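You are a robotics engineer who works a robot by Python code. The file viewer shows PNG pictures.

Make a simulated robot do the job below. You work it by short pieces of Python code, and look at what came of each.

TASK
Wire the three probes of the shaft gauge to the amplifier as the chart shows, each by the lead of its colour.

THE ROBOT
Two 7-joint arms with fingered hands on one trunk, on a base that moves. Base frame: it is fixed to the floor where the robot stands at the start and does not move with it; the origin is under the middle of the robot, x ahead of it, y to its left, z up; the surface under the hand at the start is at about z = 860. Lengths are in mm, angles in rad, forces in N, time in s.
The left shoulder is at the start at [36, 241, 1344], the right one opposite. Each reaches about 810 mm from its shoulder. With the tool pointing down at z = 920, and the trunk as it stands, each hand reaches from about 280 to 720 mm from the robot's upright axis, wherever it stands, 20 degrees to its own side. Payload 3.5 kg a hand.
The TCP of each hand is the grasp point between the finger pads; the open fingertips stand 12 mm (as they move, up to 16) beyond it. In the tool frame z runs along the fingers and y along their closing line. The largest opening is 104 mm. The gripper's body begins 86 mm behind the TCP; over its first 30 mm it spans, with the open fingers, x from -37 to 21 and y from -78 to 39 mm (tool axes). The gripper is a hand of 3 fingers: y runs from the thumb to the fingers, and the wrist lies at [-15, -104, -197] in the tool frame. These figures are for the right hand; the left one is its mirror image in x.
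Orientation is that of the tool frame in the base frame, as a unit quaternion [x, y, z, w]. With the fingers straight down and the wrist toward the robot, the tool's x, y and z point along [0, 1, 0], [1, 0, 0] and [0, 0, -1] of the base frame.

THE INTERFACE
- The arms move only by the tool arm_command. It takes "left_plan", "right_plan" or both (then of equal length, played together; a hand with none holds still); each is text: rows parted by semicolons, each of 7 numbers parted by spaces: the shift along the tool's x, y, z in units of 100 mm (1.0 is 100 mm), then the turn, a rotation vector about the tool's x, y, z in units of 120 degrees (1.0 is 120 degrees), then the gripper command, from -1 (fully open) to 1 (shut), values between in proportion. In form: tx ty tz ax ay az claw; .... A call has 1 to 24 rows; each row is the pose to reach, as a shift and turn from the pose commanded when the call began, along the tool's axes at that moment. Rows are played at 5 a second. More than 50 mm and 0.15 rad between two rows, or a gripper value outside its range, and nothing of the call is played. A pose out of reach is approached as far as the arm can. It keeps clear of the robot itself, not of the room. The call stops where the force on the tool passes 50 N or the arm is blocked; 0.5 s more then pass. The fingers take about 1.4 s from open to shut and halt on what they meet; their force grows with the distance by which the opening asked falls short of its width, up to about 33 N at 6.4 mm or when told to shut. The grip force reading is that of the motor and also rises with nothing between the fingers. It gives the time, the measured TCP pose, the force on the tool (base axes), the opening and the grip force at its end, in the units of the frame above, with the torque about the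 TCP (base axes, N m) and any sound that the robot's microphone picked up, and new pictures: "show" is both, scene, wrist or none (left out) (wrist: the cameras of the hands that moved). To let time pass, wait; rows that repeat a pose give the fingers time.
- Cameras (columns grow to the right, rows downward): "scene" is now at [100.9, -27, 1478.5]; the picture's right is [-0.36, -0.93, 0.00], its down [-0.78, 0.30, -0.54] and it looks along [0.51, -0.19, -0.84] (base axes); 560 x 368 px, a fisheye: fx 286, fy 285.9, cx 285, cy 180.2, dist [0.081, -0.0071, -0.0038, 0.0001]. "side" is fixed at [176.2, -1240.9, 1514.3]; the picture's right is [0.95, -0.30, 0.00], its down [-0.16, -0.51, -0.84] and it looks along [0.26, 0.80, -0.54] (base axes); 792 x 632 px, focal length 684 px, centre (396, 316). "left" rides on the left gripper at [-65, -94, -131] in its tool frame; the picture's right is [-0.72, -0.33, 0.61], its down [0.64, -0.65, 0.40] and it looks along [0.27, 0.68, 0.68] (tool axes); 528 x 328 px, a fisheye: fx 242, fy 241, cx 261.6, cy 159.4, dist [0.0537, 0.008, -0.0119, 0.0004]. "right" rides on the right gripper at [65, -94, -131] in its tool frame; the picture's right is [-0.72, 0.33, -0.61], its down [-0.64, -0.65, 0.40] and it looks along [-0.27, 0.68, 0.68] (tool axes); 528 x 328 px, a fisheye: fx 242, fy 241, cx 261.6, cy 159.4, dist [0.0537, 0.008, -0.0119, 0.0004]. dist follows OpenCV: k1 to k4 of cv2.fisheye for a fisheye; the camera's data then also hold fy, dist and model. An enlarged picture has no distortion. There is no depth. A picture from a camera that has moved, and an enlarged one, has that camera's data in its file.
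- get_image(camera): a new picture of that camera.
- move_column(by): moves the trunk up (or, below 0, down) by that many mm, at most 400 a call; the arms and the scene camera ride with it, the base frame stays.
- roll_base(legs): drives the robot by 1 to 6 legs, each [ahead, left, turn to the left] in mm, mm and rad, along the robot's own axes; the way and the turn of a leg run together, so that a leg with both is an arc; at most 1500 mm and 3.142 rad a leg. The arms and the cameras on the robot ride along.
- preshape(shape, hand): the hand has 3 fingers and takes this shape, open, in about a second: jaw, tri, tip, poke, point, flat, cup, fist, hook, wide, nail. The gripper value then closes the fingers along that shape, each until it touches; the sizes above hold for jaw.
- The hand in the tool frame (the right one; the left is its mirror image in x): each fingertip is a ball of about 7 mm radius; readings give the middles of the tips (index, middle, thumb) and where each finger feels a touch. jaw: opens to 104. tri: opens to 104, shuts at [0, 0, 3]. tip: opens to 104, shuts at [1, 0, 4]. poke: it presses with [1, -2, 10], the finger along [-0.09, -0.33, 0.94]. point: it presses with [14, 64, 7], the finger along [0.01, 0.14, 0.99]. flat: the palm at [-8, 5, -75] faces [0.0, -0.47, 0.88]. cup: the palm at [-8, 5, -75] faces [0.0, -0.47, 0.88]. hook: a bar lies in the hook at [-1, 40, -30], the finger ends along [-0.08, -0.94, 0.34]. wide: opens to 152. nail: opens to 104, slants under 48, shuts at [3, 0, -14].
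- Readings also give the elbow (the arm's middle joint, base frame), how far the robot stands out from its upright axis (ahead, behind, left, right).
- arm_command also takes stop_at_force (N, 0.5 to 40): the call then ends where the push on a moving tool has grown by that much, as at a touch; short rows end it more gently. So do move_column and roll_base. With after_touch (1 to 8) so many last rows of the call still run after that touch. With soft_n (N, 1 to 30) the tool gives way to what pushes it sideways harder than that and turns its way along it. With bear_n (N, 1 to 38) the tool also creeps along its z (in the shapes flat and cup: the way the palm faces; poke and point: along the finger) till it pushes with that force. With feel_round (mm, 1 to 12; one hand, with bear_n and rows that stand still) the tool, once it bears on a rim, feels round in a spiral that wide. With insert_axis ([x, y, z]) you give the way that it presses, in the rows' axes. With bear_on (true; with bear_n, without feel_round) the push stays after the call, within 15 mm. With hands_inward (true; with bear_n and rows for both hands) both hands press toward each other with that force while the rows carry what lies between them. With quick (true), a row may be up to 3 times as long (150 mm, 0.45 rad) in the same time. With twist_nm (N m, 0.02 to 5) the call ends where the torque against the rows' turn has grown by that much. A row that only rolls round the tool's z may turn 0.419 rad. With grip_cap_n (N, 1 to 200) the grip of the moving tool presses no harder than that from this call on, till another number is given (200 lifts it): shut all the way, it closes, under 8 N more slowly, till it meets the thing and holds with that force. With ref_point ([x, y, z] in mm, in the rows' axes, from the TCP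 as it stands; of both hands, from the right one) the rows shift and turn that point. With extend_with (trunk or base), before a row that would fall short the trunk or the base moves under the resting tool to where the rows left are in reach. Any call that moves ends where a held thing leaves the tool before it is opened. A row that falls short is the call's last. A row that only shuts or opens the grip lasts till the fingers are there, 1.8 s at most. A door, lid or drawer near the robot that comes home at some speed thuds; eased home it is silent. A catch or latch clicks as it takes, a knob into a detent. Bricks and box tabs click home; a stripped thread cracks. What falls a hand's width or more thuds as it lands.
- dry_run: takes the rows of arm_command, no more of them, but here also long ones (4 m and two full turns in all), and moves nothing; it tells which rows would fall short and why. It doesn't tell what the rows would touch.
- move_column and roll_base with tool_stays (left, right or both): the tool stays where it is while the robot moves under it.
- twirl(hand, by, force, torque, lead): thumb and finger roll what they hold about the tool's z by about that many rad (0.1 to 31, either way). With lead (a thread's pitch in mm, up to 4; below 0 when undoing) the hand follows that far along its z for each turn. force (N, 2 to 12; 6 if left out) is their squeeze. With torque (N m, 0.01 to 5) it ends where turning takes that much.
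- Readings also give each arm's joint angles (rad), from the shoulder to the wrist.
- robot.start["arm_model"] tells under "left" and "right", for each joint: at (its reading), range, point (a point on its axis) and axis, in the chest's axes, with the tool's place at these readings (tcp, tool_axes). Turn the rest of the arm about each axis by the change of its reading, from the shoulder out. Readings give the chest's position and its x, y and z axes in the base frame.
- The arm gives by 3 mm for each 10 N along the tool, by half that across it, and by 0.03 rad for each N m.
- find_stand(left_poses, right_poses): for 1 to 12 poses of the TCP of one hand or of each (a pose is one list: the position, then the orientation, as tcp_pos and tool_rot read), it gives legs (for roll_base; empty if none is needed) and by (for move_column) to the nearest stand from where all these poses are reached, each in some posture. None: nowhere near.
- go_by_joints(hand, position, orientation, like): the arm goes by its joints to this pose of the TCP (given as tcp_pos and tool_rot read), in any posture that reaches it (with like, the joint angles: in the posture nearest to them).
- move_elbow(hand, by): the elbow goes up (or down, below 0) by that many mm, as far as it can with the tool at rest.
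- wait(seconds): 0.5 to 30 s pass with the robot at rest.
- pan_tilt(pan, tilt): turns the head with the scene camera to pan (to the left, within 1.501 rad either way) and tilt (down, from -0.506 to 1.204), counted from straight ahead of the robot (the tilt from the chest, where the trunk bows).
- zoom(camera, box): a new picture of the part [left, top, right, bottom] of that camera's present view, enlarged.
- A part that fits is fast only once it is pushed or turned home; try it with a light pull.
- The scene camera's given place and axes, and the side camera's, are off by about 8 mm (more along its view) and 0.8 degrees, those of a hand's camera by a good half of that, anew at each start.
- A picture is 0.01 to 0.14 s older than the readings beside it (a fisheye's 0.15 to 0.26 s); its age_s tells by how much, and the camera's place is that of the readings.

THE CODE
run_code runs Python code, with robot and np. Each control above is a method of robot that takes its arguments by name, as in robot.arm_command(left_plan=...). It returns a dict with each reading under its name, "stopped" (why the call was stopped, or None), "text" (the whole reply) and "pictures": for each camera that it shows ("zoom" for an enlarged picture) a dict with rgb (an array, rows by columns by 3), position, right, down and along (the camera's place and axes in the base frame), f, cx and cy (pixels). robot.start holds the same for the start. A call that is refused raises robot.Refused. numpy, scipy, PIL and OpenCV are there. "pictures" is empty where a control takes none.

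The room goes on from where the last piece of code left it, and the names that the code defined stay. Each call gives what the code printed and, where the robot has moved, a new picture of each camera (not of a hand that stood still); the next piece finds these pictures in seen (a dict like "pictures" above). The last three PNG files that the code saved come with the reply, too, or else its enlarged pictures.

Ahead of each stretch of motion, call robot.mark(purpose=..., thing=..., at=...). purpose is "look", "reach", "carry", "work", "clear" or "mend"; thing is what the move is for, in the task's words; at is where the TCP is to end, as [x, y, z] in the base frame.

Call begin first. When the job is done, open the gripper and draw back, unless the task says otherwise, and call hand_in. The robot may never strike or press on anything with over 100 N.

Request:
begin()

```text
The code runs in /workdir/runs/start0.
time_s: 0.0
left_tcp_pos: [512.9, -15.8, 1227.3]
left_tool_rot: [0.707, 0.707, 0.0, 0.0]
left_contact_force: [-1.5, -0.7, -0.7]
left_wrist_torque: [0.03, -0.01, 0.01]
left_opening: 103.4
left_grasp_force: 0.1
left_shape: jaw
left_fingertips: [[-5.8, 58.3, 2.0], [11.3, 58.3, 3.7], [-0.1, -59.1, 1.6]]
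left_joint angles: [1.258, -0.038, -0.838, 1.571, 0.422, -1.965, 0.934]
left_elbow: [322.9, 204.2, 1253.8]
right_tcp_pos: [352.0, -445.1, 1177.1]
right_tool_rot: [0.707, 0.707, 0.0, 0.0]
right_contact_force: [-0.7, -0.2, 0.7]
right_wrist_torque: [0.0, 0.01, 0.01]
right_opening: 103.8
right_grasp_force: 0.0
right_shape: jaw
right_fingertips: [[5.4, 58.1, 2.9], [-11.2, 58.3, 4.8], [0.2, -59.3, 1.7]]
right_joint angles: [0.009, 2.56, -0.656, 2.234, 0.799, 0.065, 1.496]
right_elbow: [67.7, -420.7, 1585.6]
trunk travel left (down, up): [-439.0, 315.0]
robot x, y, heading: [-0.3, -0.0, -0.004]
stands out: [589.0, 240.0, 303.0, 511.0]
chest position: [14.5, 0.5, 1345.6]
chest axes: [[0.9991, 0.0, -0.0434], [0.0, 1.0, 0.0], [0.0434, 0.0, 0.9991]]
head pan, tilt: [-0.365, 0.995]
at 0 s; pictures: scene, right, left, side
```

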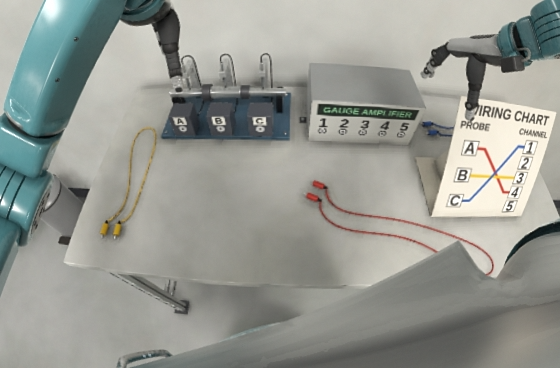

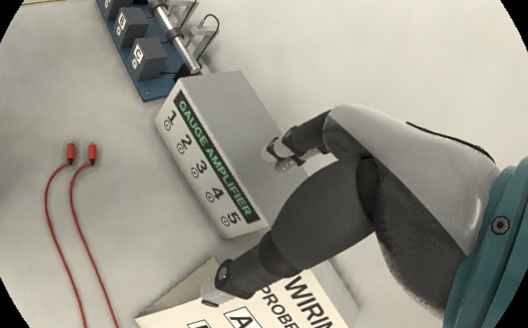

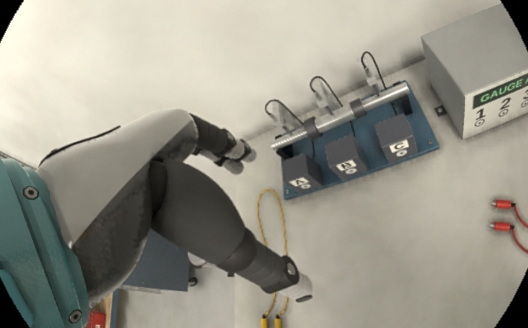

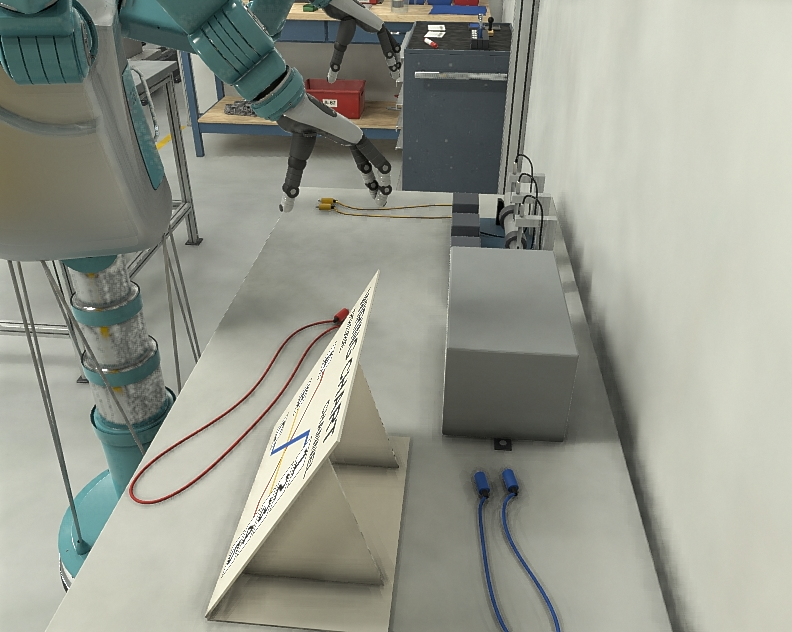

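```python
from PIL import Image
import cv2
print(robot.start.keys())
for k,v in robot.start['pictures'].items():
    print(k,{a:(b if a!='rgb' else b.shape) for a,b in v.items()})
print(robot.start['arm_model'])
z1=robot.zoom(camera='scene',box=[420,85,560,225])
z2=robot.zoom(camera='scene',box=[155,45,305,155])
z3=robot.zoom(camera='scene',box=[295,55,465,165])
print({a:(b if a!='rgb' else b.shape) for a,b in z1['pictures']['zoom'].items()})
```

```text
dict_keys(['stopped', 'text', 'time_s', 'left_tcp_pos', 'left_tool_rot', 'left_contact_force', 'left_wrist_torque', 'left_opening', 'left_grasp_force', 'left_shape', 'left_fingertips', 'left_joint angles', 'left_elbow', 'right_tcp_pos', 'right_tool_rot', 'right_contact_force', 'right_wrist_torque', 'right_opening', 'right_grasp_force', 'right_shape', 'right_fingertips', 'right_joint angles', 'right_elbow', 'trunk travel left (down, up)', 'robot x, y, heading', 'stands out', 'chest position', 'chest axes', 'head pan, tilt', 'pictures', 'arm_model'])
scene {'position': array([ 100.9,  -27. , 1478.5]), 'right': array([-0.3574, -0.934 ,  0.    ]), 'down': array([-0.7836,  0.2998, -0.5441]), 'along': array([ 0.5081, -0.1944, -0.839 ]), 'f': 286.0, 'cx': 285.0, 'cy': 180.2, 'fy': 285.9, 'dist': array([ 0.081 , -0.0071, -0.0038,  0.0001]), 'model': 'fisheye', 'age_s': 0.222, 'rgb': (368, 560, 3)}
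right {'position': array([ 257.7, -380.8, 1309.6]), 'right': array([ 0.3258, -0.7196,  0.6133]), 'down': array([-0.6524, -0.6406, -0.4051]), 'along': array([ 0.6843, -0.2681, -0.6781]), 'f': 242.0, 'cx': 261.6, 'cy': 159.4, 'fy': 241.0, 'dist': array([ 0.0537,  0.008 , -0.0119,  0.0004]), 'model': 'fisheye', 'age_s': 0.245, 'rgb': (328, 528, 3)}
left {'position': array([ 418.6,  -80.8, 1358.7]), 'right': array([-0.3263, -0.7198, -0.6127]), 'down': array([-0.6535,  0.6401, -0.404 ]), 'along': array([ 0.6831,  0.2686, -0.6792]), 'f': 242.0, 'cx': 261.6, 'cy': 159.4, 'fy': 241.0, 'dist': array([ 0.0537,  0.008 , -0.0119,  0.0004]), 'model': 'fisheye', 'age_s': 0.189, 'rgb': (328, 528, 3)}
side {'position': array([  176.2, -1240.9,  1514.3]), 'right': array([ 0.9524, -0.3048,  0.    ]), 'down': array([-0.1631, -0.5097, -0.8447]), 'along': array([ 0.2575,  0.8045, -0.5352]), 'f': 684.5, 'cx': 396.0, 'cy': 316.0, 'age_s': 0.022, 'rgb': (632, 792, 3)}
{'left': {'at': [1.25751, -0.03892, -0.83723, 1.57027, 0.42167, -1.96524, 0.93393], 'range': [[-1.15192, 2.96706], [-0.40143, 2.56563], [-2.56563, 2.56563], [0.03491, 2.51327], [-2.86234, 2.86234], [-2.00713, 2.00713], [-3.00197, 3.00197]], 'point': [[20.0, 173.5, 0.0], [20.0, 240.5, 0.0], [106.0, 237.0, -27.9], [311.8, 207.5, -74.3], [355.1, 140.2, -25.6], [389.1, -0.3, 96.6], [424.0, -0.3, 54.1]], 'axis': [[0.0, -1.0, 0.0], [0.3081, 0.0, 0.9513], [-0.9506, 0.0389, 0.3079], [-0.2536, -0.669, -0.6986], [-0.1793, 0.7422, -0.6457], [-0.6205, -0.5946, -0.5112], [-0.6359, 0.0, 0.7718]], 'slides': [False, False, False, False, False, False, False], 'tcp': [502.0, -15.4, -95.9], 'tool_axes': [[0.0001, 1.0, 0.0], [0.9991, -0.0001, 0.0434], [0.0434, 0.0, -0.9991]]}, 'right': {'at': [0.00925, 2.56005, -0.65659, 2.23385, 0.79971, 0.0644, 1.49662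], 'range': [[-1.15192, 2.96706], [-0.40143, 2.56563], [-2.56563, 2.56563], [0.03491, 2.51327], [-2.86234, 2.86234], [-2.00713, 2.00713], [-3.00197, 3.00197]], 'point': [[20.0, -173.5, 0.0], [20.0, -240.5, 0.0], [19.3, -290.2, 75.6], [40.5, -420.9, 242.6], [110.6, -448.0, 186.8], [230.2, -460.1, 40.6], [265.2, -460.1, -1.9]], 'axis': [[0.0, -1.0, 0.0], [-1.0, 0.0, -0.0093], [-0.0078, -0.5494, 0.8355], [0.6063, 0.6618, 0.4408], [0.6315, -0.0638, -0.7728], [0.7692, -0.0744, 0.6347], [0.6364, 0.0003, -0.7713]], 'slides': [False, False, False, False, False, False, False], 'tcp': [343.2, -444.9, -151.9], 'tool_axes': [[0.0, 1.0, 0.0004], [0.999, 0.0, 0.0441], [0.0441, 0.0004, -0.999]]}}
{'position': array([ 100.9,  -27. , 1478.5]), 'right': array([-0.3574, -0.934 ,  0.    ]), 'down': array([-0.7836,  0.2998, -0.5441]), 'along': array([ 0.5081, -0.1944, -0.839 ]), 'f': 671.0, 'cx': -336.9, 'cy': 364.5, 'age_s': 0.222, 'rgb': (560, 560, 3)}
at 0 s; pictures: 002_zoom.png, 003_zoom.png, 004_zoom.png
```

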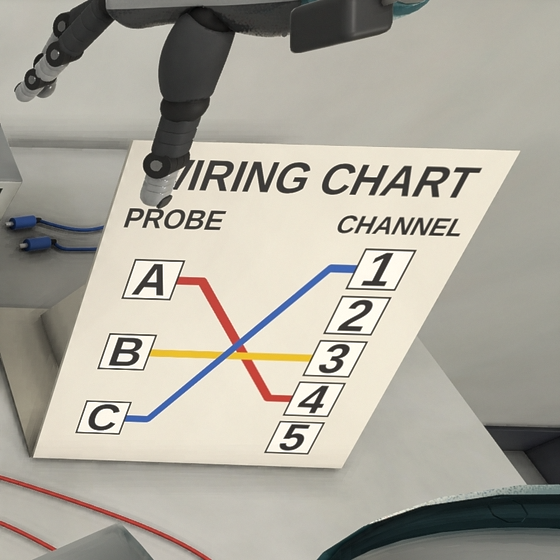

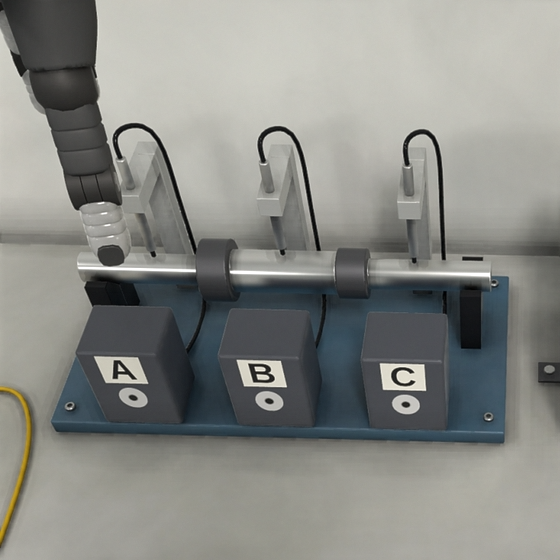

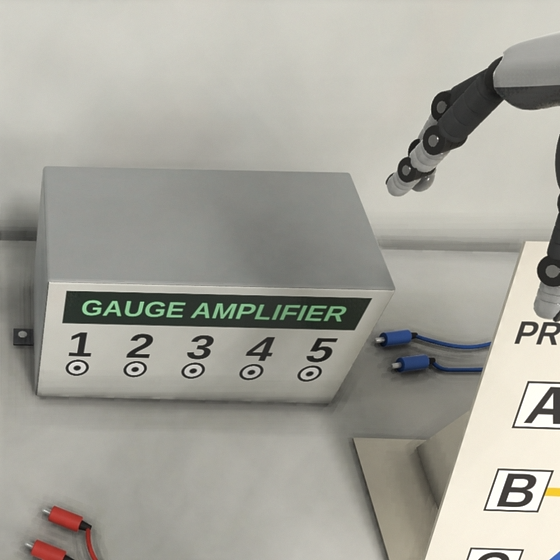

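```python
import os
def ray(p,u,v):
    if p.get('model')=='fisheye':
        K=np.array([[p['f'],0,p['cx']],[0,p['fy'],p['cy']],[0,0,1.]])
        xy=cv2.fisheye.undistortPoints(np.array([[[u,v]]],float),K,np.array(p['dist'],float)).ravel()
    else:
        xy=np.array([(u-p['cx'])/p['f'],(v-p['cy'])/p['f']])
    d=xy[0]*np.array(p['right'])+xy[1]*np.array(p['down'])+np.array(p['along'])
    return np.array(p['position'],float),d/np.linalg.norm(d)
def onplane(p,u,v,z=860,ax=2):
    o,d=ray(p,u,v); return o+d*(z-o[ax])/d[ax]
def proj(p,X):
    X=np.array(X,float)-p['position']
    c=np.array([X@p['right'],X@p['down'],X@p['along']])
    if p.get('model')=='fisheye':
        r=np.hypot(c[0],c[1]); th=np.arctan2(r,c[2]); k=p['dist']
        td=th*(1+k[0]*th**2+k[1]*th**4+k[2]*th**6+k[3]*th**8)
        return np.array([p['cx']+p['f']*td*c[0]/r,p['cy']+p['fy']*td*c[1]/r])
    return np.array([p['cx']+p['f']*c[0]/c[2],p['cy']+p['f']*c[1]/c[2]])
def tri(*obs):
    A=np.zeros((3,3));b=np.zeros(3);rs=[]
    for p,u,v in obs:
        o,d=ray(p,u,v);M=np.eye(3)-np.outer(d,d);A+=M;b+=M@o;rs.append((o,M))
    X=np.linalg.solve(A,b)
    return X,[round(float(np.linalg.norm(M@(X-o))),1) for o,M in rs]
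np.set_printoptions(precision=1,suppress=True)
Z={}
def zm(name,cam,box):
    Z[name]=robot.zoom(camera=cam,box=box)['pictures']['zoom']; return Z[name]
Z['chart'],Z['gauge'],Z['amp']=[z['pictures']['zoom'] for z in (z1,z2,z3)]
S0=robot.start['pictures']
zm('side_blue','side',[440,420,560,540])
zm('side_yel','side',[290,160,410,260])
zm('side_red','side',[290,270,390,370])
```

```text
at 0 s; pictures: 005_zoom.png, 006_zoom.png, 007_zoom.png
```

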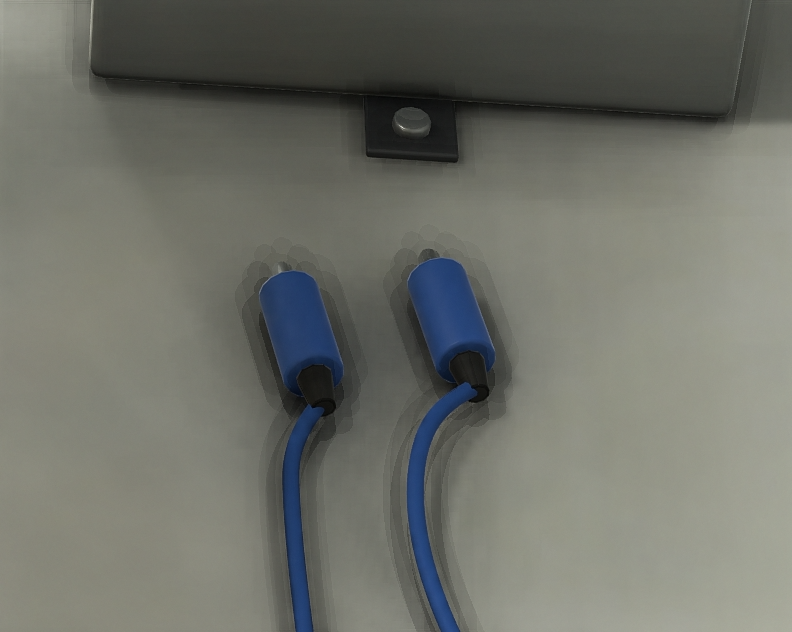

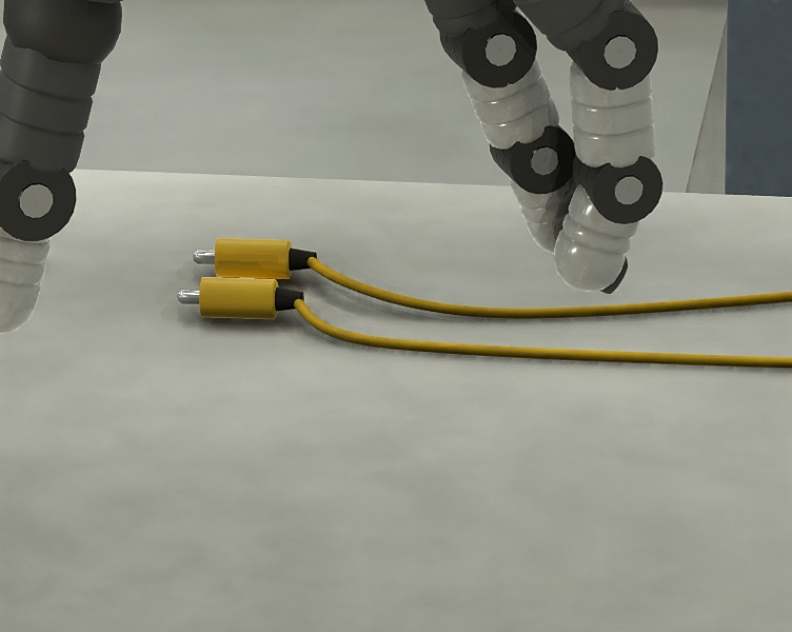

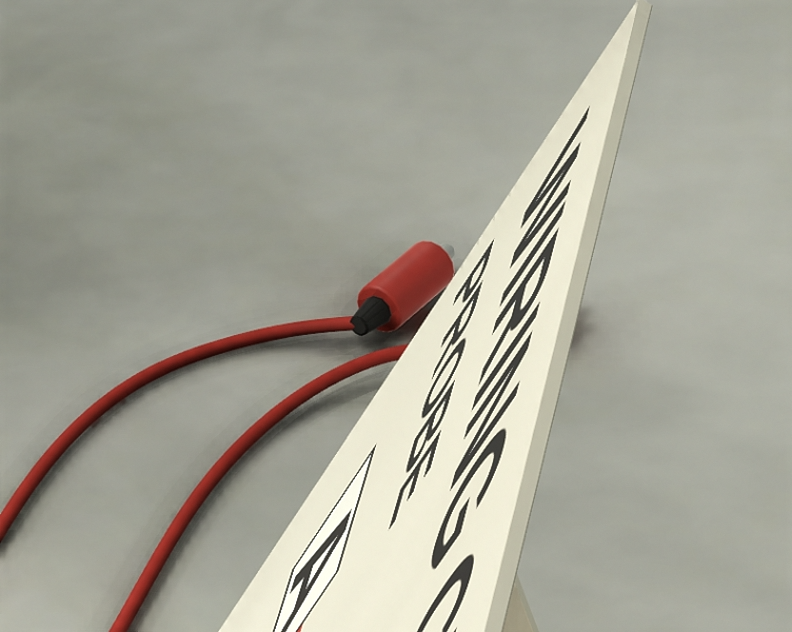

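```python
zm('sc_red','scene',[290,165,350,225])
zm('sc_yel','scene',[82,195,142,255])
zm('sc_blue','scene',[405,100,465,160])
```

```text
at 0 s; pictures: 008_zoom.png, 009_zoom.png, 010_zoom.png
```

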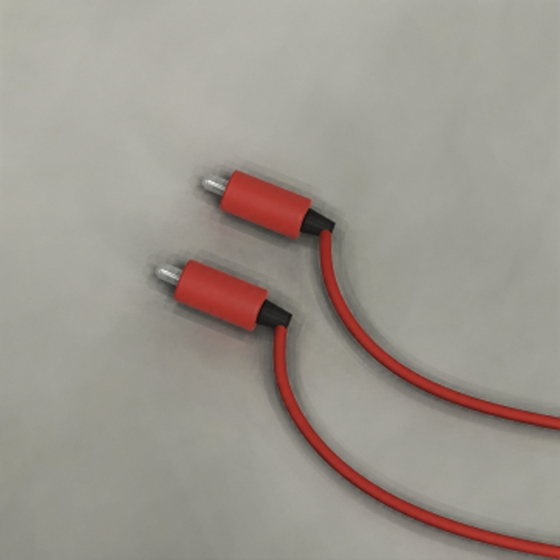

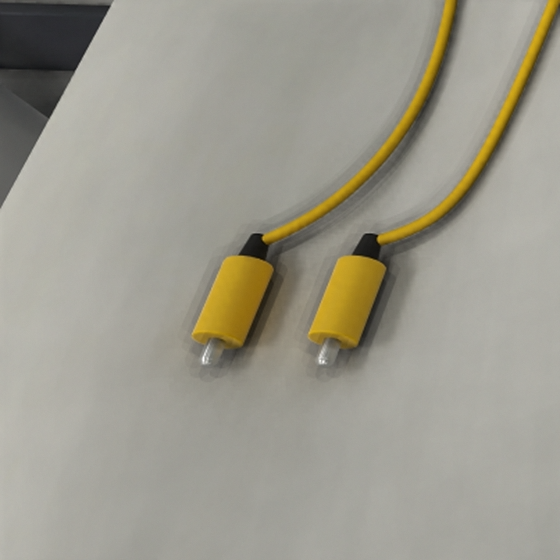

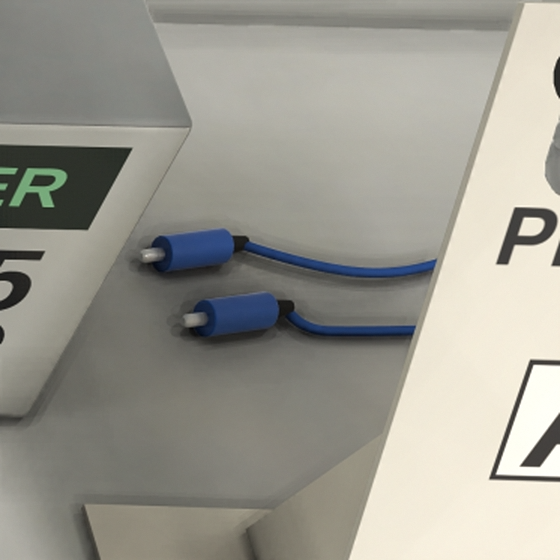

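```python
zm('r_red','right',[50,120,114,184])
zm('r_amp','right',[145,100,275,240])
zm('l_gauge','left',[270,95,450,215])
```

```text
at 0 s; pictures: 011_zoom.png, 012_zoom.png, 013_zoom.png
```

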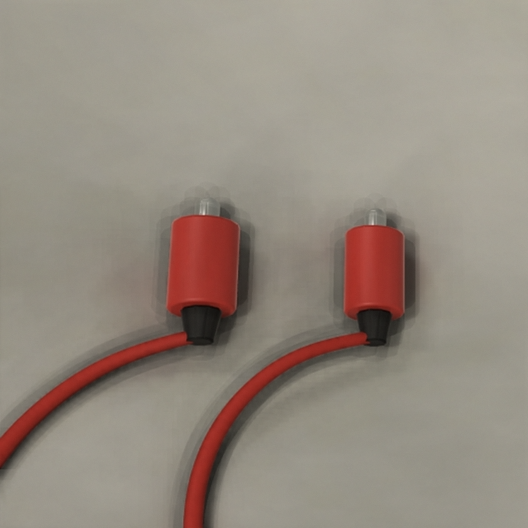

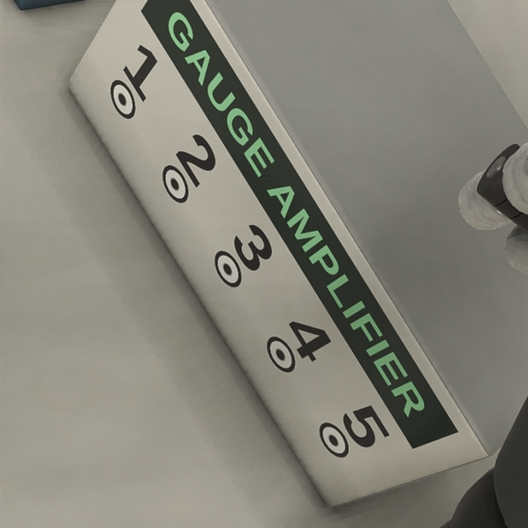

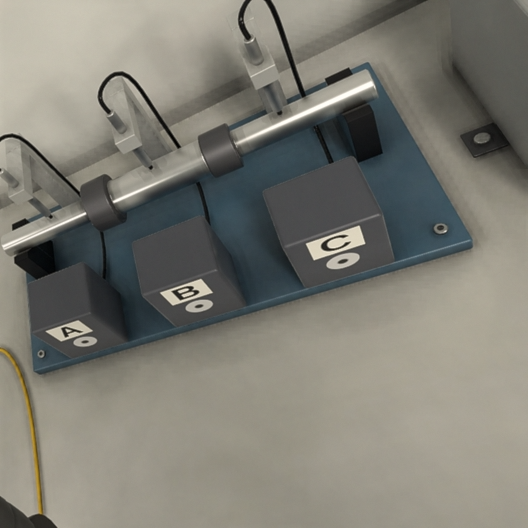

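```python
zm('l_red','left',[470,180,528,244])
zm('l_amp','left',[415,20,528,150])
zm('r_gauge','right',[95,0,215,110])
```

```text
at 0 s; pictures: 014_zoom.png, 015_zoom.png, 016_zoom.png
```

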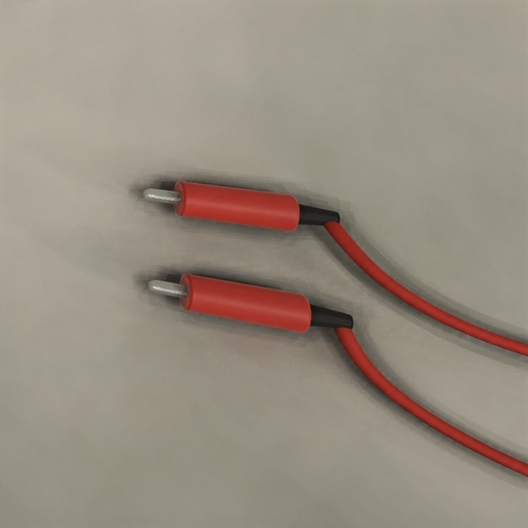

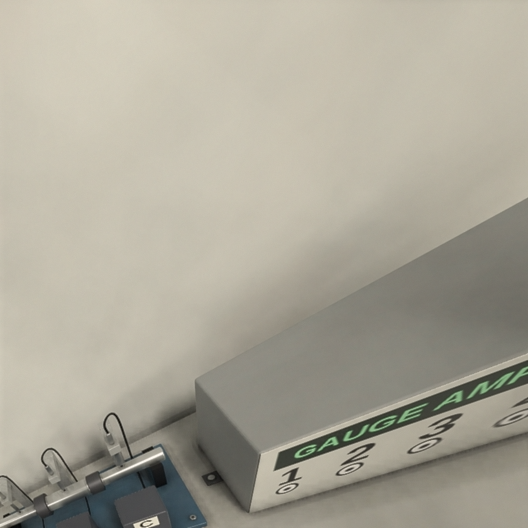

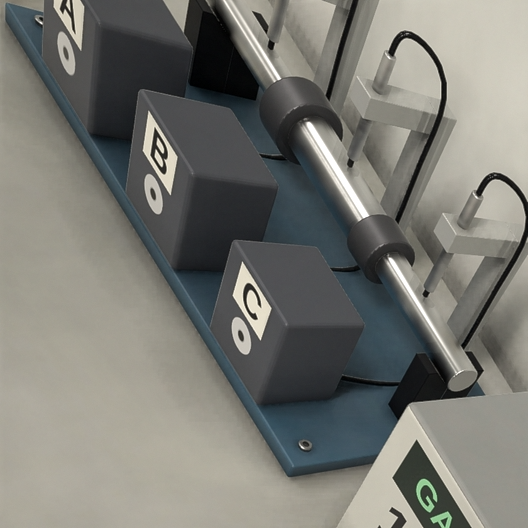

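```python
zm('side_gauge','side',[430,140,590,270])
zm('side_amp','side',[380,230,640,460])
zm('l_yel','left',[240,280,304,328])
```

```text
at 0 s; pictures: 017_zoom.png, 018_zoom.png, 019_zoom.png
```

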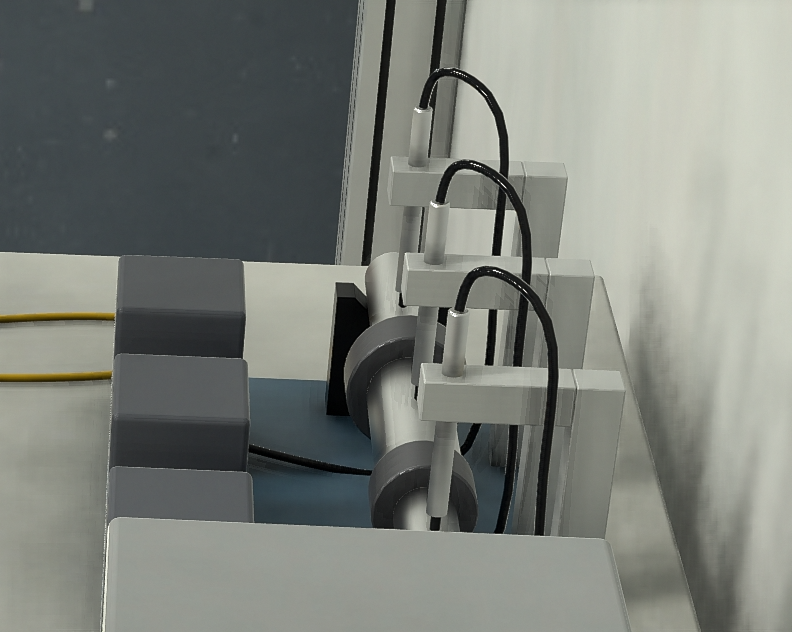

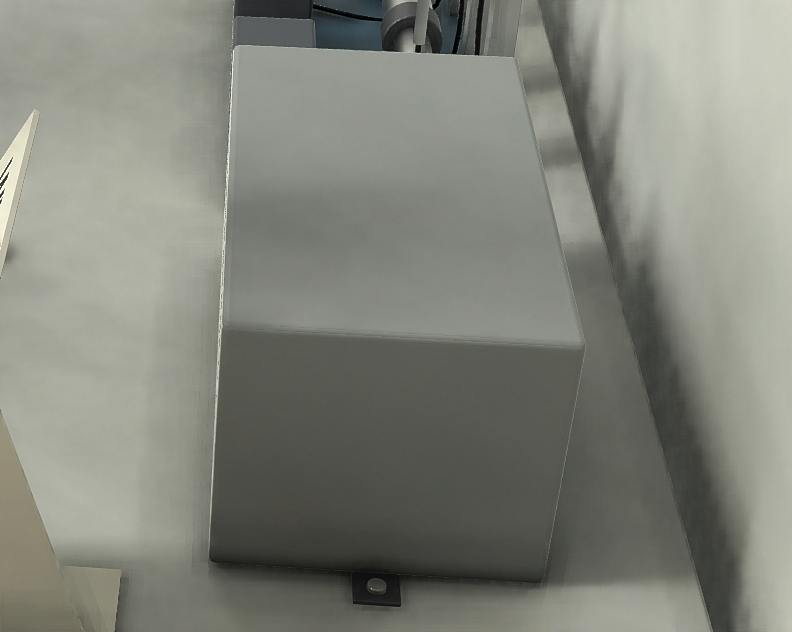

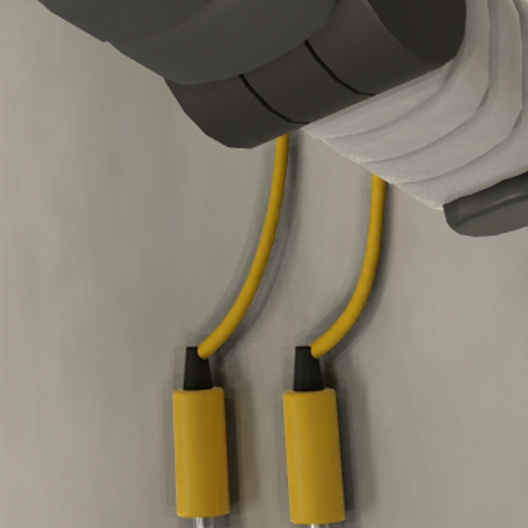

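```python
OBS={
'A':[('gauge',133.5,397.5),('l_gauge',85.5,341.5),('r_gauge',66.5,53.5)],
'B':[('gauge',268.5,401),('l_gauge',199.5,306),('r_gauge',153.5,193.5)],
'C':[('gauge',406,404),('l_gauge',343,261),('r_gauge',241,335.5)],
's1':[('amp',77,367.5),('r_amp',124,99),('l_amp',287.5,488.5)],
's2':[('amp',134.5,369),('r_amp',175.5,184),('l_amp',348,469)],
's3':[('amp',193,370.5),('r_amp',228,268.5),('l_amp',423,445)],
's4':[('amp',251.5,372),('r_amp',281.5,354.5)],
's5':[('amp',310,373.5),('r_amp',334.5,440.5)],
'screwFR':[('gauge',488.5,416.5),('l_gauge',441,228.5),('r_gauge',305.5,444.5)],
'screwFL':[('gauge',69.5,406),('l_gauge',41,353.5)],
'tabL':[('gauge',549.5,369),('l_gauge',482.5,138),('amp',22.5,333.5),('l_amp',211.5,477)],
'ampTFL':[('amp',49,282),('side_amp',234,46),('l_amp',260.5,451),('r_gauge',412,403)],
'ampTFR':[('amp',394,290),('side_amp',222,326),('r_amp',489,456),('sc_blue',191,127)],
'ampTBL':[('amp',44,167),('side_amp',515,57),('l_amp',196,379)],
'ampTBR':[('amp',349,174),('side_amp',584,346)],
'ampBFR':[('amp',331,403),('side_amp',210,560),('r_amp',332,506)],
'red1tip':[('sc_red',203,182),('r_red',377,209),('l_red',144,194)],
'red1end':[('sc_red',333,228),('r_red',376,342),('l_red',339,218)],
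'red2tip':[('sc_red',157,271),('r_red',210,199),('l_red',149,286),('side_red',453,247)],
'red2end':[('sc_red',290,321),('r_red',200,341),('l_red',352,322),('side_red',359,327)],
'yel1tip':[('sc_yel',207,365),('side_yel',193,256.5)],
'yel1end':[('sc_yel',257,237),('side_yel',316,259),('l_yel',195,347)],
'yel2tip':[('sc_yel',324,365),('side_yel',177,296.5)],
'yel2end':[('sc_yel',371,237),('side_yel',303,299.5),('l_yel',305,347)],
'blu1end':[('sc_blue',246,242),('side_blue',479,393)],
'blu2end':[('sc_blue',292,307),('side_blue',325,407)],
'blu1tip':[('sc_blue',140,256),('side_blue',427,252)],
'blu2tip':[('sc_blue',183,321),('side_blue',281,265)],
'chartTL':[('chart',131,141),('side_amp',35,110),('sc_blue',523,3)],
}
for k,o in OBS.items():
    X,r=tri(*[(Z[n],u,v) for n,u,v in o]); print(k,X,r)
```

```text
A [719.8  41.7 899.4] [7.3, 8.6, 2.0]
B [675.7 -61.4 900. ] [7.7, 8.2, 0.8]
C [ 632.  -164.8  900. ] [6.9, 6.9, 0.6]
s1 [ 566.6 -322.8  898.2] [6.4, 1.5, 5.6]
s2 [ 545.9 -375.5  896. ] [5.7, 2.2, 5.2]
s3 [ 523.6 -428.4  896. ] [5.3, 2.5, 5.1]
s4 [ 508.3 -485.5  882.4] [2.2, 2.2]
s5 [ 485.4 -540.   881.9] [2.7, 2.7]
screwFR [ 621.2 -232.8  869.8] [6.8, 6.5, 0.9]
screwFL [783.7 105.  843.7] [7.0, 7.0]
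tabL [ 659.4 -304.   867.7] [6.5, 6.1, 6.1, 6.5]
ampTFL [ 581.4 -290.3 1003.6] [6.8, 5.6, 6.4, 1.9]
ampTFR [ 464.8 -565.1 1001.1] [4.0, 2.8, 6.0, 3.4]
ampTBL [ 735.2 -353.5 1002.7] [7.0, 3.8, 6.7]
ampTBR [ 621.6 -627.1  998.5] [2.0, 2.0]
ampBFR [ 463.  -565.3  853.2] [3.7, 1.4, 3.5]
red1tip [ 447.6 -234.8  860. ] [5.8, 1.7, 6.5]
red1end [ 412.6 -268.1  861.6] [5.4, 2.6, 5.9]
red2tip [ 419.5 -205.5  858.8] [5.7, 1.6, 6.8, 2.0]
red2end [ 384.3 -238.9  859.4] [5.3, 2.4, 6.6, 2.7]
yel1tip [479.5 330.  850.2] [4.8, 4.8]
yel1end [523.9 306.4 850.5] [8.5, 4.3, 8.2]
yel2tip [464.8 291.8 850.8] [4.6, 4.6]
yel2end [509.2 267.8 851.2] [8.2, 4.0, 8.1]
blu1end [ 509.8 -702.3  856.6] [1.3, 1.3]
blu2end [ 471.9 -695.6  857.2] [1.0, 1.0]
blu1tip [ 518.8 -655.   856.3] [1.7, 1.7]
blu2tip [ 481.4 -648.5  856.8] [1.4, 1.4]
chartTL [ 381.4 -540.8 1120.8] [1.9, 3.8, 2.1]
at 0 s; pictures: none, as the robot has not moved
```

```python
from scipy.optimize import least_squares
from scipy.spatial.transform import Rotation as Rot
CAM={}
for n in Z:
    CAM[n]='side' if n.startswith('side') else 'left' if n.startswith('l_') else 'right' if n.startswith('r_') else 'scene'
for c in S0: Z['S0'+c]=S0[c]; CAM['S0'+c]=c
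CN=['scene','side','left','right']
ERR={c:np.zeros(6) for c in CN}
def corr(p,e):
    R=np.array([p['right'],p['down'],p['along']],float).T
    U,_,Vt=np.linalg.svd(R);R=U@Vt
    R2=R@Rot.from_rotvec(e[3:]).as_matrix()
    q=dict(p);q['position']=np.array(p['position'])+R@e[:3];q['right'],q['down'],q['along']=R2.T
    return q
def P(n): return corr(Z[n],ERR[CAM[n]])
PTS={}
def BA(extra=None,verbose=True):
    names=[k for k in OBS if len(OBS[k])>=2]
    X0=np.array([tri(*[(P(o[0]),o[1],o[2]) for o in OBS[k]])[0] for k in names])
    sig={'scene':[5,5,8,.009,.009,.009],'side':[5,5,8,.009,.009,.009],'left':[3,3,4.5,.005,.005,.005],'right':[3,3,4.5,.005,.005,.005]}
    used=sorted({o[0] for k in names for o in OBS[k]})
    def res(x,detail=False):
        E={c:x[6*i:6*i+6]*np.array(sig[c]) for i,c in enumerate(CN)}
        X=dict(zip(names,x[24:].reshape(-1,3)))
        PP={n:corr(Z[n],E[CAM[n]]) for n in used}
        r=list(x[:24]);D={}
        for k in names:
            for o in OBS[k]:
                s=o[3] if len(o)>3 else 1.5
                d=(proj(PP[o[0]],X[k])-o[1:3]); r+=list(d/s); D[k,o[0]]=d
        if extra: r+=list(extra(X))
        return (E,X,D) if detail else np.array(r)
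    x0=np.r_[np.concatenate([ERR[c]/np.array(sig[c]) for c in CN]),X0.ravel()]
    s=least_squares(res,x0,loss='soft_l1',f_scale=2.0,x_scale='jac')
    E,X,D=res(s.x,True)
    ERR.update(E);PTS.update(X)
    if verbose:
        for c in CN: print(c,E[c][:3],np.degrees(E[c][3:]).round(2).tolist())
        for k in names: print(k,X[k],[round(float(np.linalg.norm(D[k,o[0]])),1) for o in OBS[k]])
def extra(X):
    r=[]
    for g in (['A','B','C'],['s1','s2','s3','s4','s5'],['ampTFL','ampTFR','ampTBL','ampTBR'],['screwFR','screwFL'],[k for k in X if k.endswith('end') and k[:3] in('red','yel','blu')]):
        z=np.array([X[k][2] for k in g]); r+=list((z-z.mean())/0.4)
    return r
BA(extra)
```

```text
scene [5.5 5.2 9.1] [0.78, 0.51, 0.06]
side [-1.3 -0.7 -3.5] [0.22, 0.17, 0.07]
left [-1.4  0.7 -2.5] [-0.03, 0.1, 0.05]
right [ 0.7 -2.1  4.1] [-0.07, 0.13, -0.34]
A [713.7  32.4 904.7] [0.4, 0.3, 0.4]
B [671.  -68.9 904.7] [0.7, 0.6, 0.2]
C [ 628.  -170.8  904.7] [0.3, 0.1, 0.4]
s1 [ 563.6 -326.9  903. ] [0.1, 0.4, 0.7]
s2 [ 541.8 -378.3  902.9] [0.2, 0.7, 0.8]
s3 [ 519.9 -430.2  903. ] [0.6, 0.5, 0.8]
s4 [ 497.5 -482.6  903. ] [0.5, 0.2]
s5 [ 475.4 -534.5  903. ] [0.7, 0.3]
screwFR [ 617.4 -238.1  875.1] [0.4, 0.1, 0.1]
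screwFL [755.5  87.7 875.1] [0.4, 0.5]
tabL [ 660.6 -312.8  865. ] [0.2, 0.4, 0.4, 0.1]
ampTFL [ 579.  -294.2 1007.7] [1.4, 1.7, 1.6, 2.2]
ampTFR [ 462.3 -567.8 1007.5] [0.8, 0.2, 1.0, 0.8]
ampTBL [ 733.1 -358.8 1007.5] [0.8, 0.3, 0.8]
ampTBR [ 617.  -634.3 1007.4] [0.9, 0.6]
ampBFR [ 462.1 -568.   861.4] [0.9, 0.8, 1.3]
red1tip [ 445.8 -239.7  865.5] [1.2, 1.2, 0.3]
red1end [ 411.1 -272.5  867. ] [1.1, 0.6, 0.1]
red2tip [ 418.5 -210.6  866.5] [2.5, 1.4, 0.8, 2.8]
red2end [ 383.6 -243.2  866.9] [1.3, 0.8, 0.5, 0.6]
yel1tip [474.4 301.5 867.8] [0.6, 0.6]
yel1end [519.1 286.3 866.9] [0.3, 0.1, 0.3]
yel2tip [460.3 265.1 867.8] [0.7, 0.8]
yel2end [504.9 249.5 866.9] [0.3, 0.4, 0.3]
blu1end [ 506.5 -707.9  866.8] [0.3, 0.2]
blu2end [ 469.3 -700.9  866.9] [1.0, 0.6]
blu1tip [ 515.5 -661.   866.3] [0.9, 0.5]
blu2tip [ 478.6 -654.1  866.5] [0.1, 0.0]
chartTL [ 378.2 -544.8 1125.3] [1.7, 0.2, 0.5]
at 0 s; pictures: none, as the robot has not moved
```

```python
d=PTS['A']-PTS['s5']; psi=np.arctan2(d[1],d[0])-np.pi/2; print('psi',psi,np.degrees(psi))
U=np.array([np.cos(psi),np.sin(psi),0]);W=np.array([-np.sin(psi),np.cos(psi),0]);UP=np.array([0,0,1.])
RT=np.array([U,W,UP]).T
T=lambda X: np.array(X)@RT      # base -> table axes
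Bf=lambda x: RT@np.array(x,float)
for k in PTS: print(k,T(PTS[k]))
print('table edges')
for n,u,v in [('S0scene',64,261),('S0scene',240,287),('S0scene',400,290),('S0scene',108,137),('S0scene',540,185),('S0side',45,630),('S0side',288,187),('S0side',548,194),('S0side',672,630),('side_amp',620,300)]:
    print(n,u,v,T(onplane(P(n),u,v,859)))
print('chart')
for n,u,v,z in [('chart',33,457,860),('chart',341,467,860),('chart',520,151,1125),('S0side',339,440,1125),('S0side',206,615,860),('S0side',410,437,861),('S0side',393,630,861),('amp',353,438,861),('sc_blue',84,505,861)]:
    print(n,u,v,T(onplane(P(n),u,v,z)))
def poly(n,pts,z=861):
    q=np.array([T(onplane(P(n),u,v,z)) for u,v in pts]); print(q[:,:2].round().tolist(),'len',np.linalg.norm(np.diff(q,axis=0),axis=1).sum()); return q
yel=poly('S0scene',[(109,222),(122,208),(129,190),(130,165),(133,143),(142,130),(152,128),(156,138),(152,158),(143,183),(133,210),(121,223)])
red=poly('S0side',[(335,320),(310,323),(288,338),(265,370),(245,397),(205,425),(165,450),(140,470),(131,490),(140,502),(165,497),(205,472),(250,430),(280,395),(300,360),(320,336),(340,326)])
blu=poly('S0side',[(485,497),(481,510),(482,550),(488,595),(497,631)])
blu=poly('S0side',[(513,493),(503,505),(505,530),(520,560),(545,595),(558,631)])
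# plug size
for n,a,b in [('sc_red',(226,189),(304,217)),('sc_red',(180,279),(260,310)),('sc_red',(203,182),(226,189)),('sc_red',(272,184),(259,224))]:
    print(np.linalg.norm(onplane(P(n),*a,867)-onplane(P(n),*b,867)))
for a in [(177,296.5),(200,297),(277,299),(303,299.5)]: print(T(onplane(P('side_yel'),*a,867)))
p=P('side_yel');dist=(PTS['yel2tip']-p['position'])@p['along'];print('dia',(318-277)/p['f']*dist,'pin',(304-289.5)/p['f']*dist)
p=P('side_blue');dist=((PTS['blu2tip']+PTS['blu2end'])/2-p['position'])@p['along'];print('dia',(60)/p['f']*dist)
```

```text
psi -0.3979489019796896 -22.800792545301505
A [645.4 306.5 904.7]
B [645.3 196.5 904.7]
C [645.1  85.9 904.7]
s1 [646.3 -82.9 903. ]
s2 [ 646.  -138.7  902.9]
s3 [ 646.  -195.1  903. ]
s4 [ 645.7 -252.   903. ]
s5 [ 645.4 -308.5  903. ]
screwFR [661.4  19.8 875.1]
screwFL [662.5 373.6 875.1]
tabL [730.2 -32.4 865. ]
ampTFL [ 647.7  -46.8 1007.7]
ampTFR [ 646.2 -344.3 1007.5]
ampTBL [ 814.8  -46.7 1007.5]
ampTBR [ 814.6 -345.6 1007.4]
ampBFR [ 646.1 -344.6  861.4]
red1tip [503.9 -48.2 865.5]
red1end [484.6 -91.9 867. ]
red2tip [467.4 -31.9 866.5]
red2end [447.9 -75.5 866.9]
yel1tip [320.5 461.8 867.8]
yel1end [367.6 465.1 866.9]
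yel2tip [321.6 422.8 867.8]
yel2end [368.8 425.7 866.9]
blu1end [ 741.2 -456.4  866.8]
blu2end [ 704.2 -464.3  866.9]
blu1tip [ 731.4 -409.6  866.3]
blu2tip [ 694.7 -417.5  866.5]
chartTL [ 559.8 -355.6 1125.3]
table edges
S0scene 64 261 [248.8 565.4 859. ]
S0scene 240 287 [236.  103.4 859. ]
S0scene 400 290 [ 230.8 -243.1  859. ]
S0scene 108 137 [659.8 586.9 859. ]
S0scene 540 185 [ 518.2 -809.   859. ]
S0side 45 630 [ 241.  -680.4  859. ]
S0side 288 187 [222.9 564.4 859. ]
S0side 548 194 [886.6 574.4 859. ]
S0side 672 630 [ 893.2 -624.5  859. ]
side_amp 620 300 [894.1 -80.7 859. ]
chart
chart 33 457 [ 410.6 -358.1  860. ]
chart 341 467 [ 408.8 -663.1  860. ]
chart 520 151 [ 557.7 -659.9 1125. ]
S0side 339 440 [ 558.6 -655.  1125. ]
S0side 206 615 [ 403.2 -649.7  860. ]
S0side 410 437 [ 600.7 -355.   861. ]
S0side 393 630 [ 603.  -650.7  861. ]
amp 353 438 [ 601.1 -357.   861. ]
sc_blue 84 505 [ 601.1 -356.9  861. ]
[[367.0, 461.0], [410.0, 436.0], [465.0, 433.0], [548.0, 460.0], [631.0, 480.0], [685.0, 468.0], [693.0, 435.0], [650.0, 408.0], [574.0, 397.0], [489.0, 398.0], [406.0, 401.0], [367.0, 425.0]] len 707.42108544726
[[447.0, -61.0], [404.0, -75.0], [376.0, -125.0], [359.0, -218.0], [346.0, -288.0], [306.0, -355.0], [267.0, -410.0], [248.0, -450.0], [251.0, -485.0], [271.0, -504.0], [299.0, -493.0], [335.0, -446.0], [373.0, -360.0], [397.0, -278.0], [409.0, -186.0], [429.0, -114.0], [459.0, -80.0]] len 1001.6423097683846
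[[703.0, -458.0], [698.0, -480.0], [697.0, -541.0], [703.0, -600.0], [711.0, -643.0]] len 185.98695977642546
[[739.0, -448.0], [725.0, -470.0], [726.0, -509.0], [741.0, -551.0], [765.0, -595.0], [774.0, -637.0]] len 202.53824502977133
28.35548288532584
28.582541540090197
8.285184953537824
17.230470225070903
[321.  424.2 867. ]
[329.8 424.5 867. ]
[359.1 425.1 867. ]
[369.  425.5 867. ]
dia 15.494077407720328 pin 5.4796127417547495
dia 14.639844766574384
at 0 s; pictures: none, as the robot has not moved
```

```python
zm('side_rob','side',[0,200,400,632])
zm('side_arm','side',[100,0,420,240])
zm('side_chart','side',[180,260,640,632])
```

```text
at 0 s; pictures: 020_zoom.png, 021_zoom.png, 022_zoom.png
```

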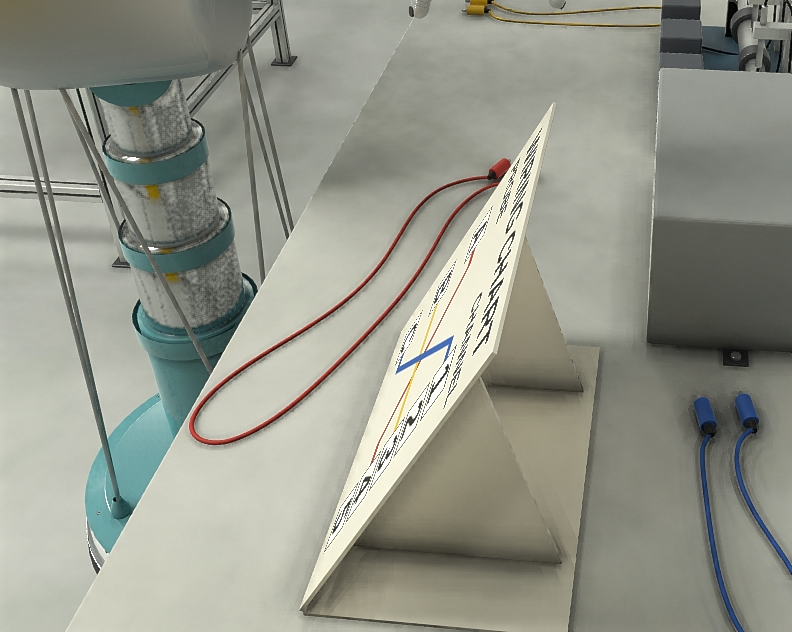

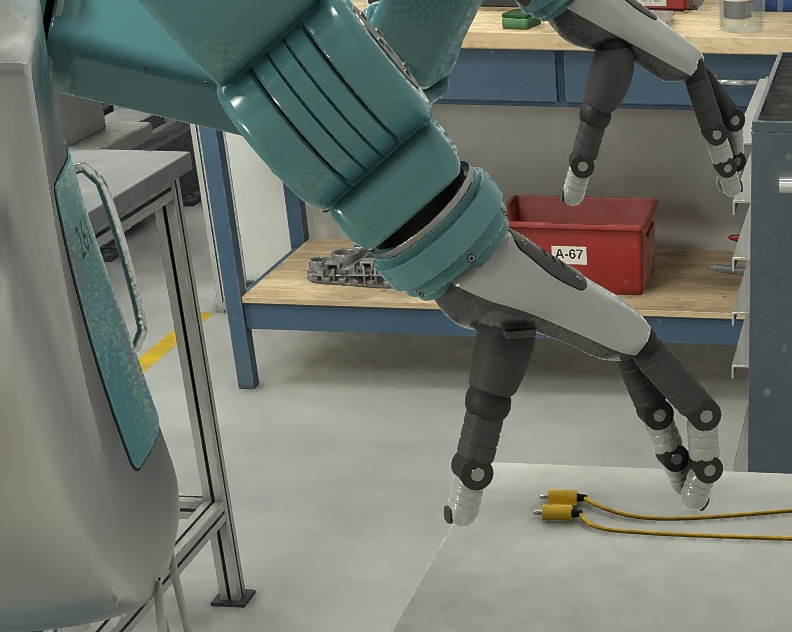

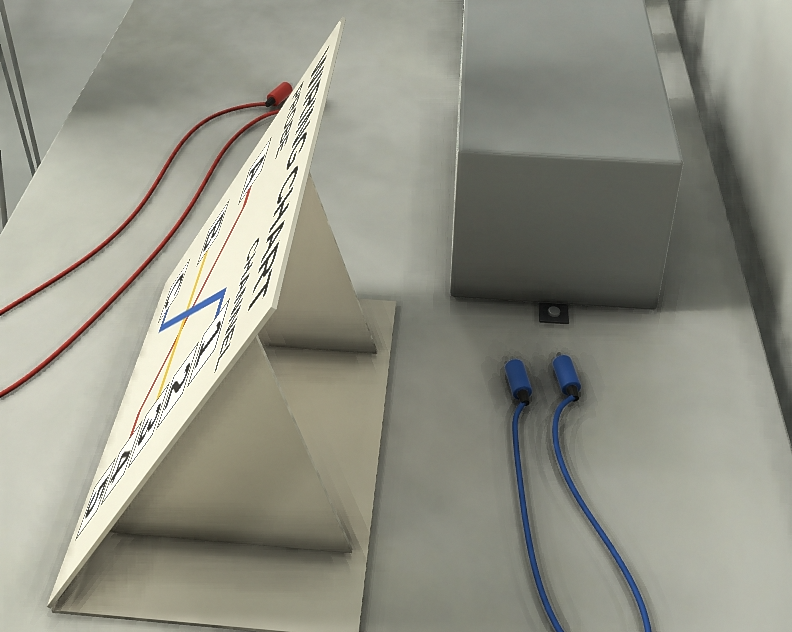

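```python
p=P('S0side')
for z in (300,500,700,860,950,1000,1100,1344): print(z,proj(p,[0,0,z]))
def rayline(n,u,v,zs):
    print(n,u,v,[ (onplane(P(n),u,v,z)[:2].round().tolist(),z) for z in zs])
rayline('S0side',80,545,(150,200,250,300))
for uv in [(8,262),(20,262),(42,262),(165,240),(173,240),(172,200),(162,150)]: rayline('S0side',*uv,(900,950,1000,1050,1100))
for uv in [(140,450),(180,390),(200,350)]: rayline('S0side',*uv,(400,500,600,700,860))
AM=robot.start['arm_model']
def fk(hand,q):
    m=AM[hand];R=np.eye(3);t=np.zeros(3);pts=[];axs=[]
    for a0,pt,ax,qq in zip(m['at'],m['point'],m['axis'],q):
        pt=np.array(pt);ax=np.array(ax)/np.linalg.norm(ax)
        pts.append(R@pt+t);axs.append(R@ax)
        K=np.array([[0,-ax[2],ax[1]],[ax[2],0,-ax[0]],[-ax[1],ax[0],0]]);a=qq-a0
        Rj=np.eye(3)+np.sin(a)*K+(1-np.cos(a))*K@K
        t=t+R@(pt-Rj@pt);R=R@Rj
    return R@np.array(m['tcp'])+t,R@np.array(m['tool_axes']).T,np.array(pts),np.array(axs)
st=robot.start
Rc=np.array(st['chest axes']).T;pc=np.array(st['chest position'])
for h in('left','right'):
    x,R,pts,axs=fk(h,st[h+'_joint angles']);print(Rc@x+pc,st[h+'_tcp_pos']);print((pts@Rc.T+pc));print(((pts-x)@R))
    print(np.linalg.norm(np.diff(pts,axis=0),axis=1))
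for n,u,v in [('S0side',600,330),('S0side',700,600),('S0side',535,190)]: print(T(onplane(P(n),u,v,859)))
```

```text
300 [161.6 499.4]
500 [145. 435.]
700 [125.8 360.7]
860 [108.2 292.6]
950 [ 97.3 250.2]
1000 [ 90.9 225.2]
1100 [ 77.1 171.9]
1344 [37.7 19. ]
S0side 80 545 [([-216.0, 61.0], 150), ([-202.0, 14.0], 200), ([-188.0, -34.0], 250), ([-173.0, -82.0], 300)]
S0side 8 262 [([-178.0, 109.0], 900), ([-149.0, -1.0], 950), ([-121.0, -111.0], 1000), ([-92.0, -220.0], 1050), ([-64.0, -330.0], 1100)]
S0side 20 262 [([-156.0, 101.0], 900), ([-129.0, -8.0], 950), ([-102.0, -117.0], 1000), ([-75.0, -226.0], 1050), ([-49.0, -335.0], 1100)]
S0side 42 262 [([-115.0, 88.0], 900), ([-92.0, -20.0], 950), ([-68.0, -127.0], 1000), ([-45.0, -235.0], 1050), ([-21.0, -343.0], 1100)]
S0side 165 240 [([115.0, 116.0], 900), ([120.0, 6.0], 950), ([125.0, -104.0], 1000), ([129.0, -214.0], 1050), ([134.0, -324.0], 1100)]
S0side 173 240 [([131.0, 111.0], 900), ([134.0, 2.0], 950), ([138.0, -108.0], 1000), ([141.0, -218.0], 1050), ([145.0, -328.0], 1100)]
S0side 172 200 [([138.0, 331.0], 900), ([141.0, 204.0], 950), ([144.0, 76.0], 1000), ([147.0, -51.0], 1050), ([150.0, -179.0], 1100)]
S0side 162 150 [([128.0, 708.0], 900), ([131.0, 550.0], 950), ([135.0, 391.0], 1000), ([139.0, 233.0], 1050), ([143.0, 75.0], 1100)]
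S0side 140 450 [([-29.0, 72.0], 400), ([-11.0, -46.0], 500), ([8.0, -164.0], 600), ([26.0, -281.0], 700), ([55.0, -470.0], 860)]
S0side 180 390 [([72.0, 275.0], 400), ([81.0, 139.0], 500), ([90.0, 3.0], 600), ([100.0, -132.0], 700), ([114.0, -350.0], 860)]
S0side 200 350 [([136.0, 446.0], 400), ([139.0, 295.0], 500), ([143.0, 144.0], 600), ([146.0, -7.0], 700), ([152.0, -249.0], 860)]
[ 512.   -14.7 1228.1] [512.9, -15.8, 1227.3]
[[  34.5  174.  1344.7]
 [  34.5  241.  1344.7]
 [ 119.2  237.6 1313.2]
 [ 322.9  208.3 1258. ]
 [ 368.2  140.9 1304.7]
 [ 407.4    0.3 1425.3]
 [ 440.4    0.3 1381.3]]
[[ 188.6 -477.4 -116.9]
 [ 255.6 -477.5 -116.9]
 [ 252.2 -392.8  -85.3]
 [ 222.9 -189.2  -29.9]
 [ 155.6 -143.8  -76.6]
 [  15.1 -104.4 -197.2]
 [  15.1  -71.4 -153.3]]
[ 67.   90.5 213.   93.7 189.3  55. ]
[ 350.9 -444.1 1178.9] [352.0, -445.1, 1177.1]
[[  34.5 -173.  1344.7]
 [  34.5 -240.  1344.7]
 [  37.1 -289.7 1420.3]
 [  65.6 -420.4 1586.2]
 [ 133.2 -447.5 1527.4]
 [ 246.3 -459.5 1376.2]
 [ 279.5 -459.4 1332.2]]
[[ 271.8 -315.7 -166. ]
 [ 204.8 -315.8 -166. ]
 [ 155.1 -313.3 -241.5]
 [  24.3 -284.9 -407.5]
 [  -2.9 -217.4 -348.6]
 [ -15.1 -104.4 -197.3]
 [ -15.1  -71.3 -153.3]]
[ 67.   90.5 213.1  93.6 189.3  55.1]
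[913.3 -50.2 859. ]
[ 932.7 -585.5  859. ]
[856.2 598.7 859. ]
at 0 s; pictures: none, as the robot has not moved
```

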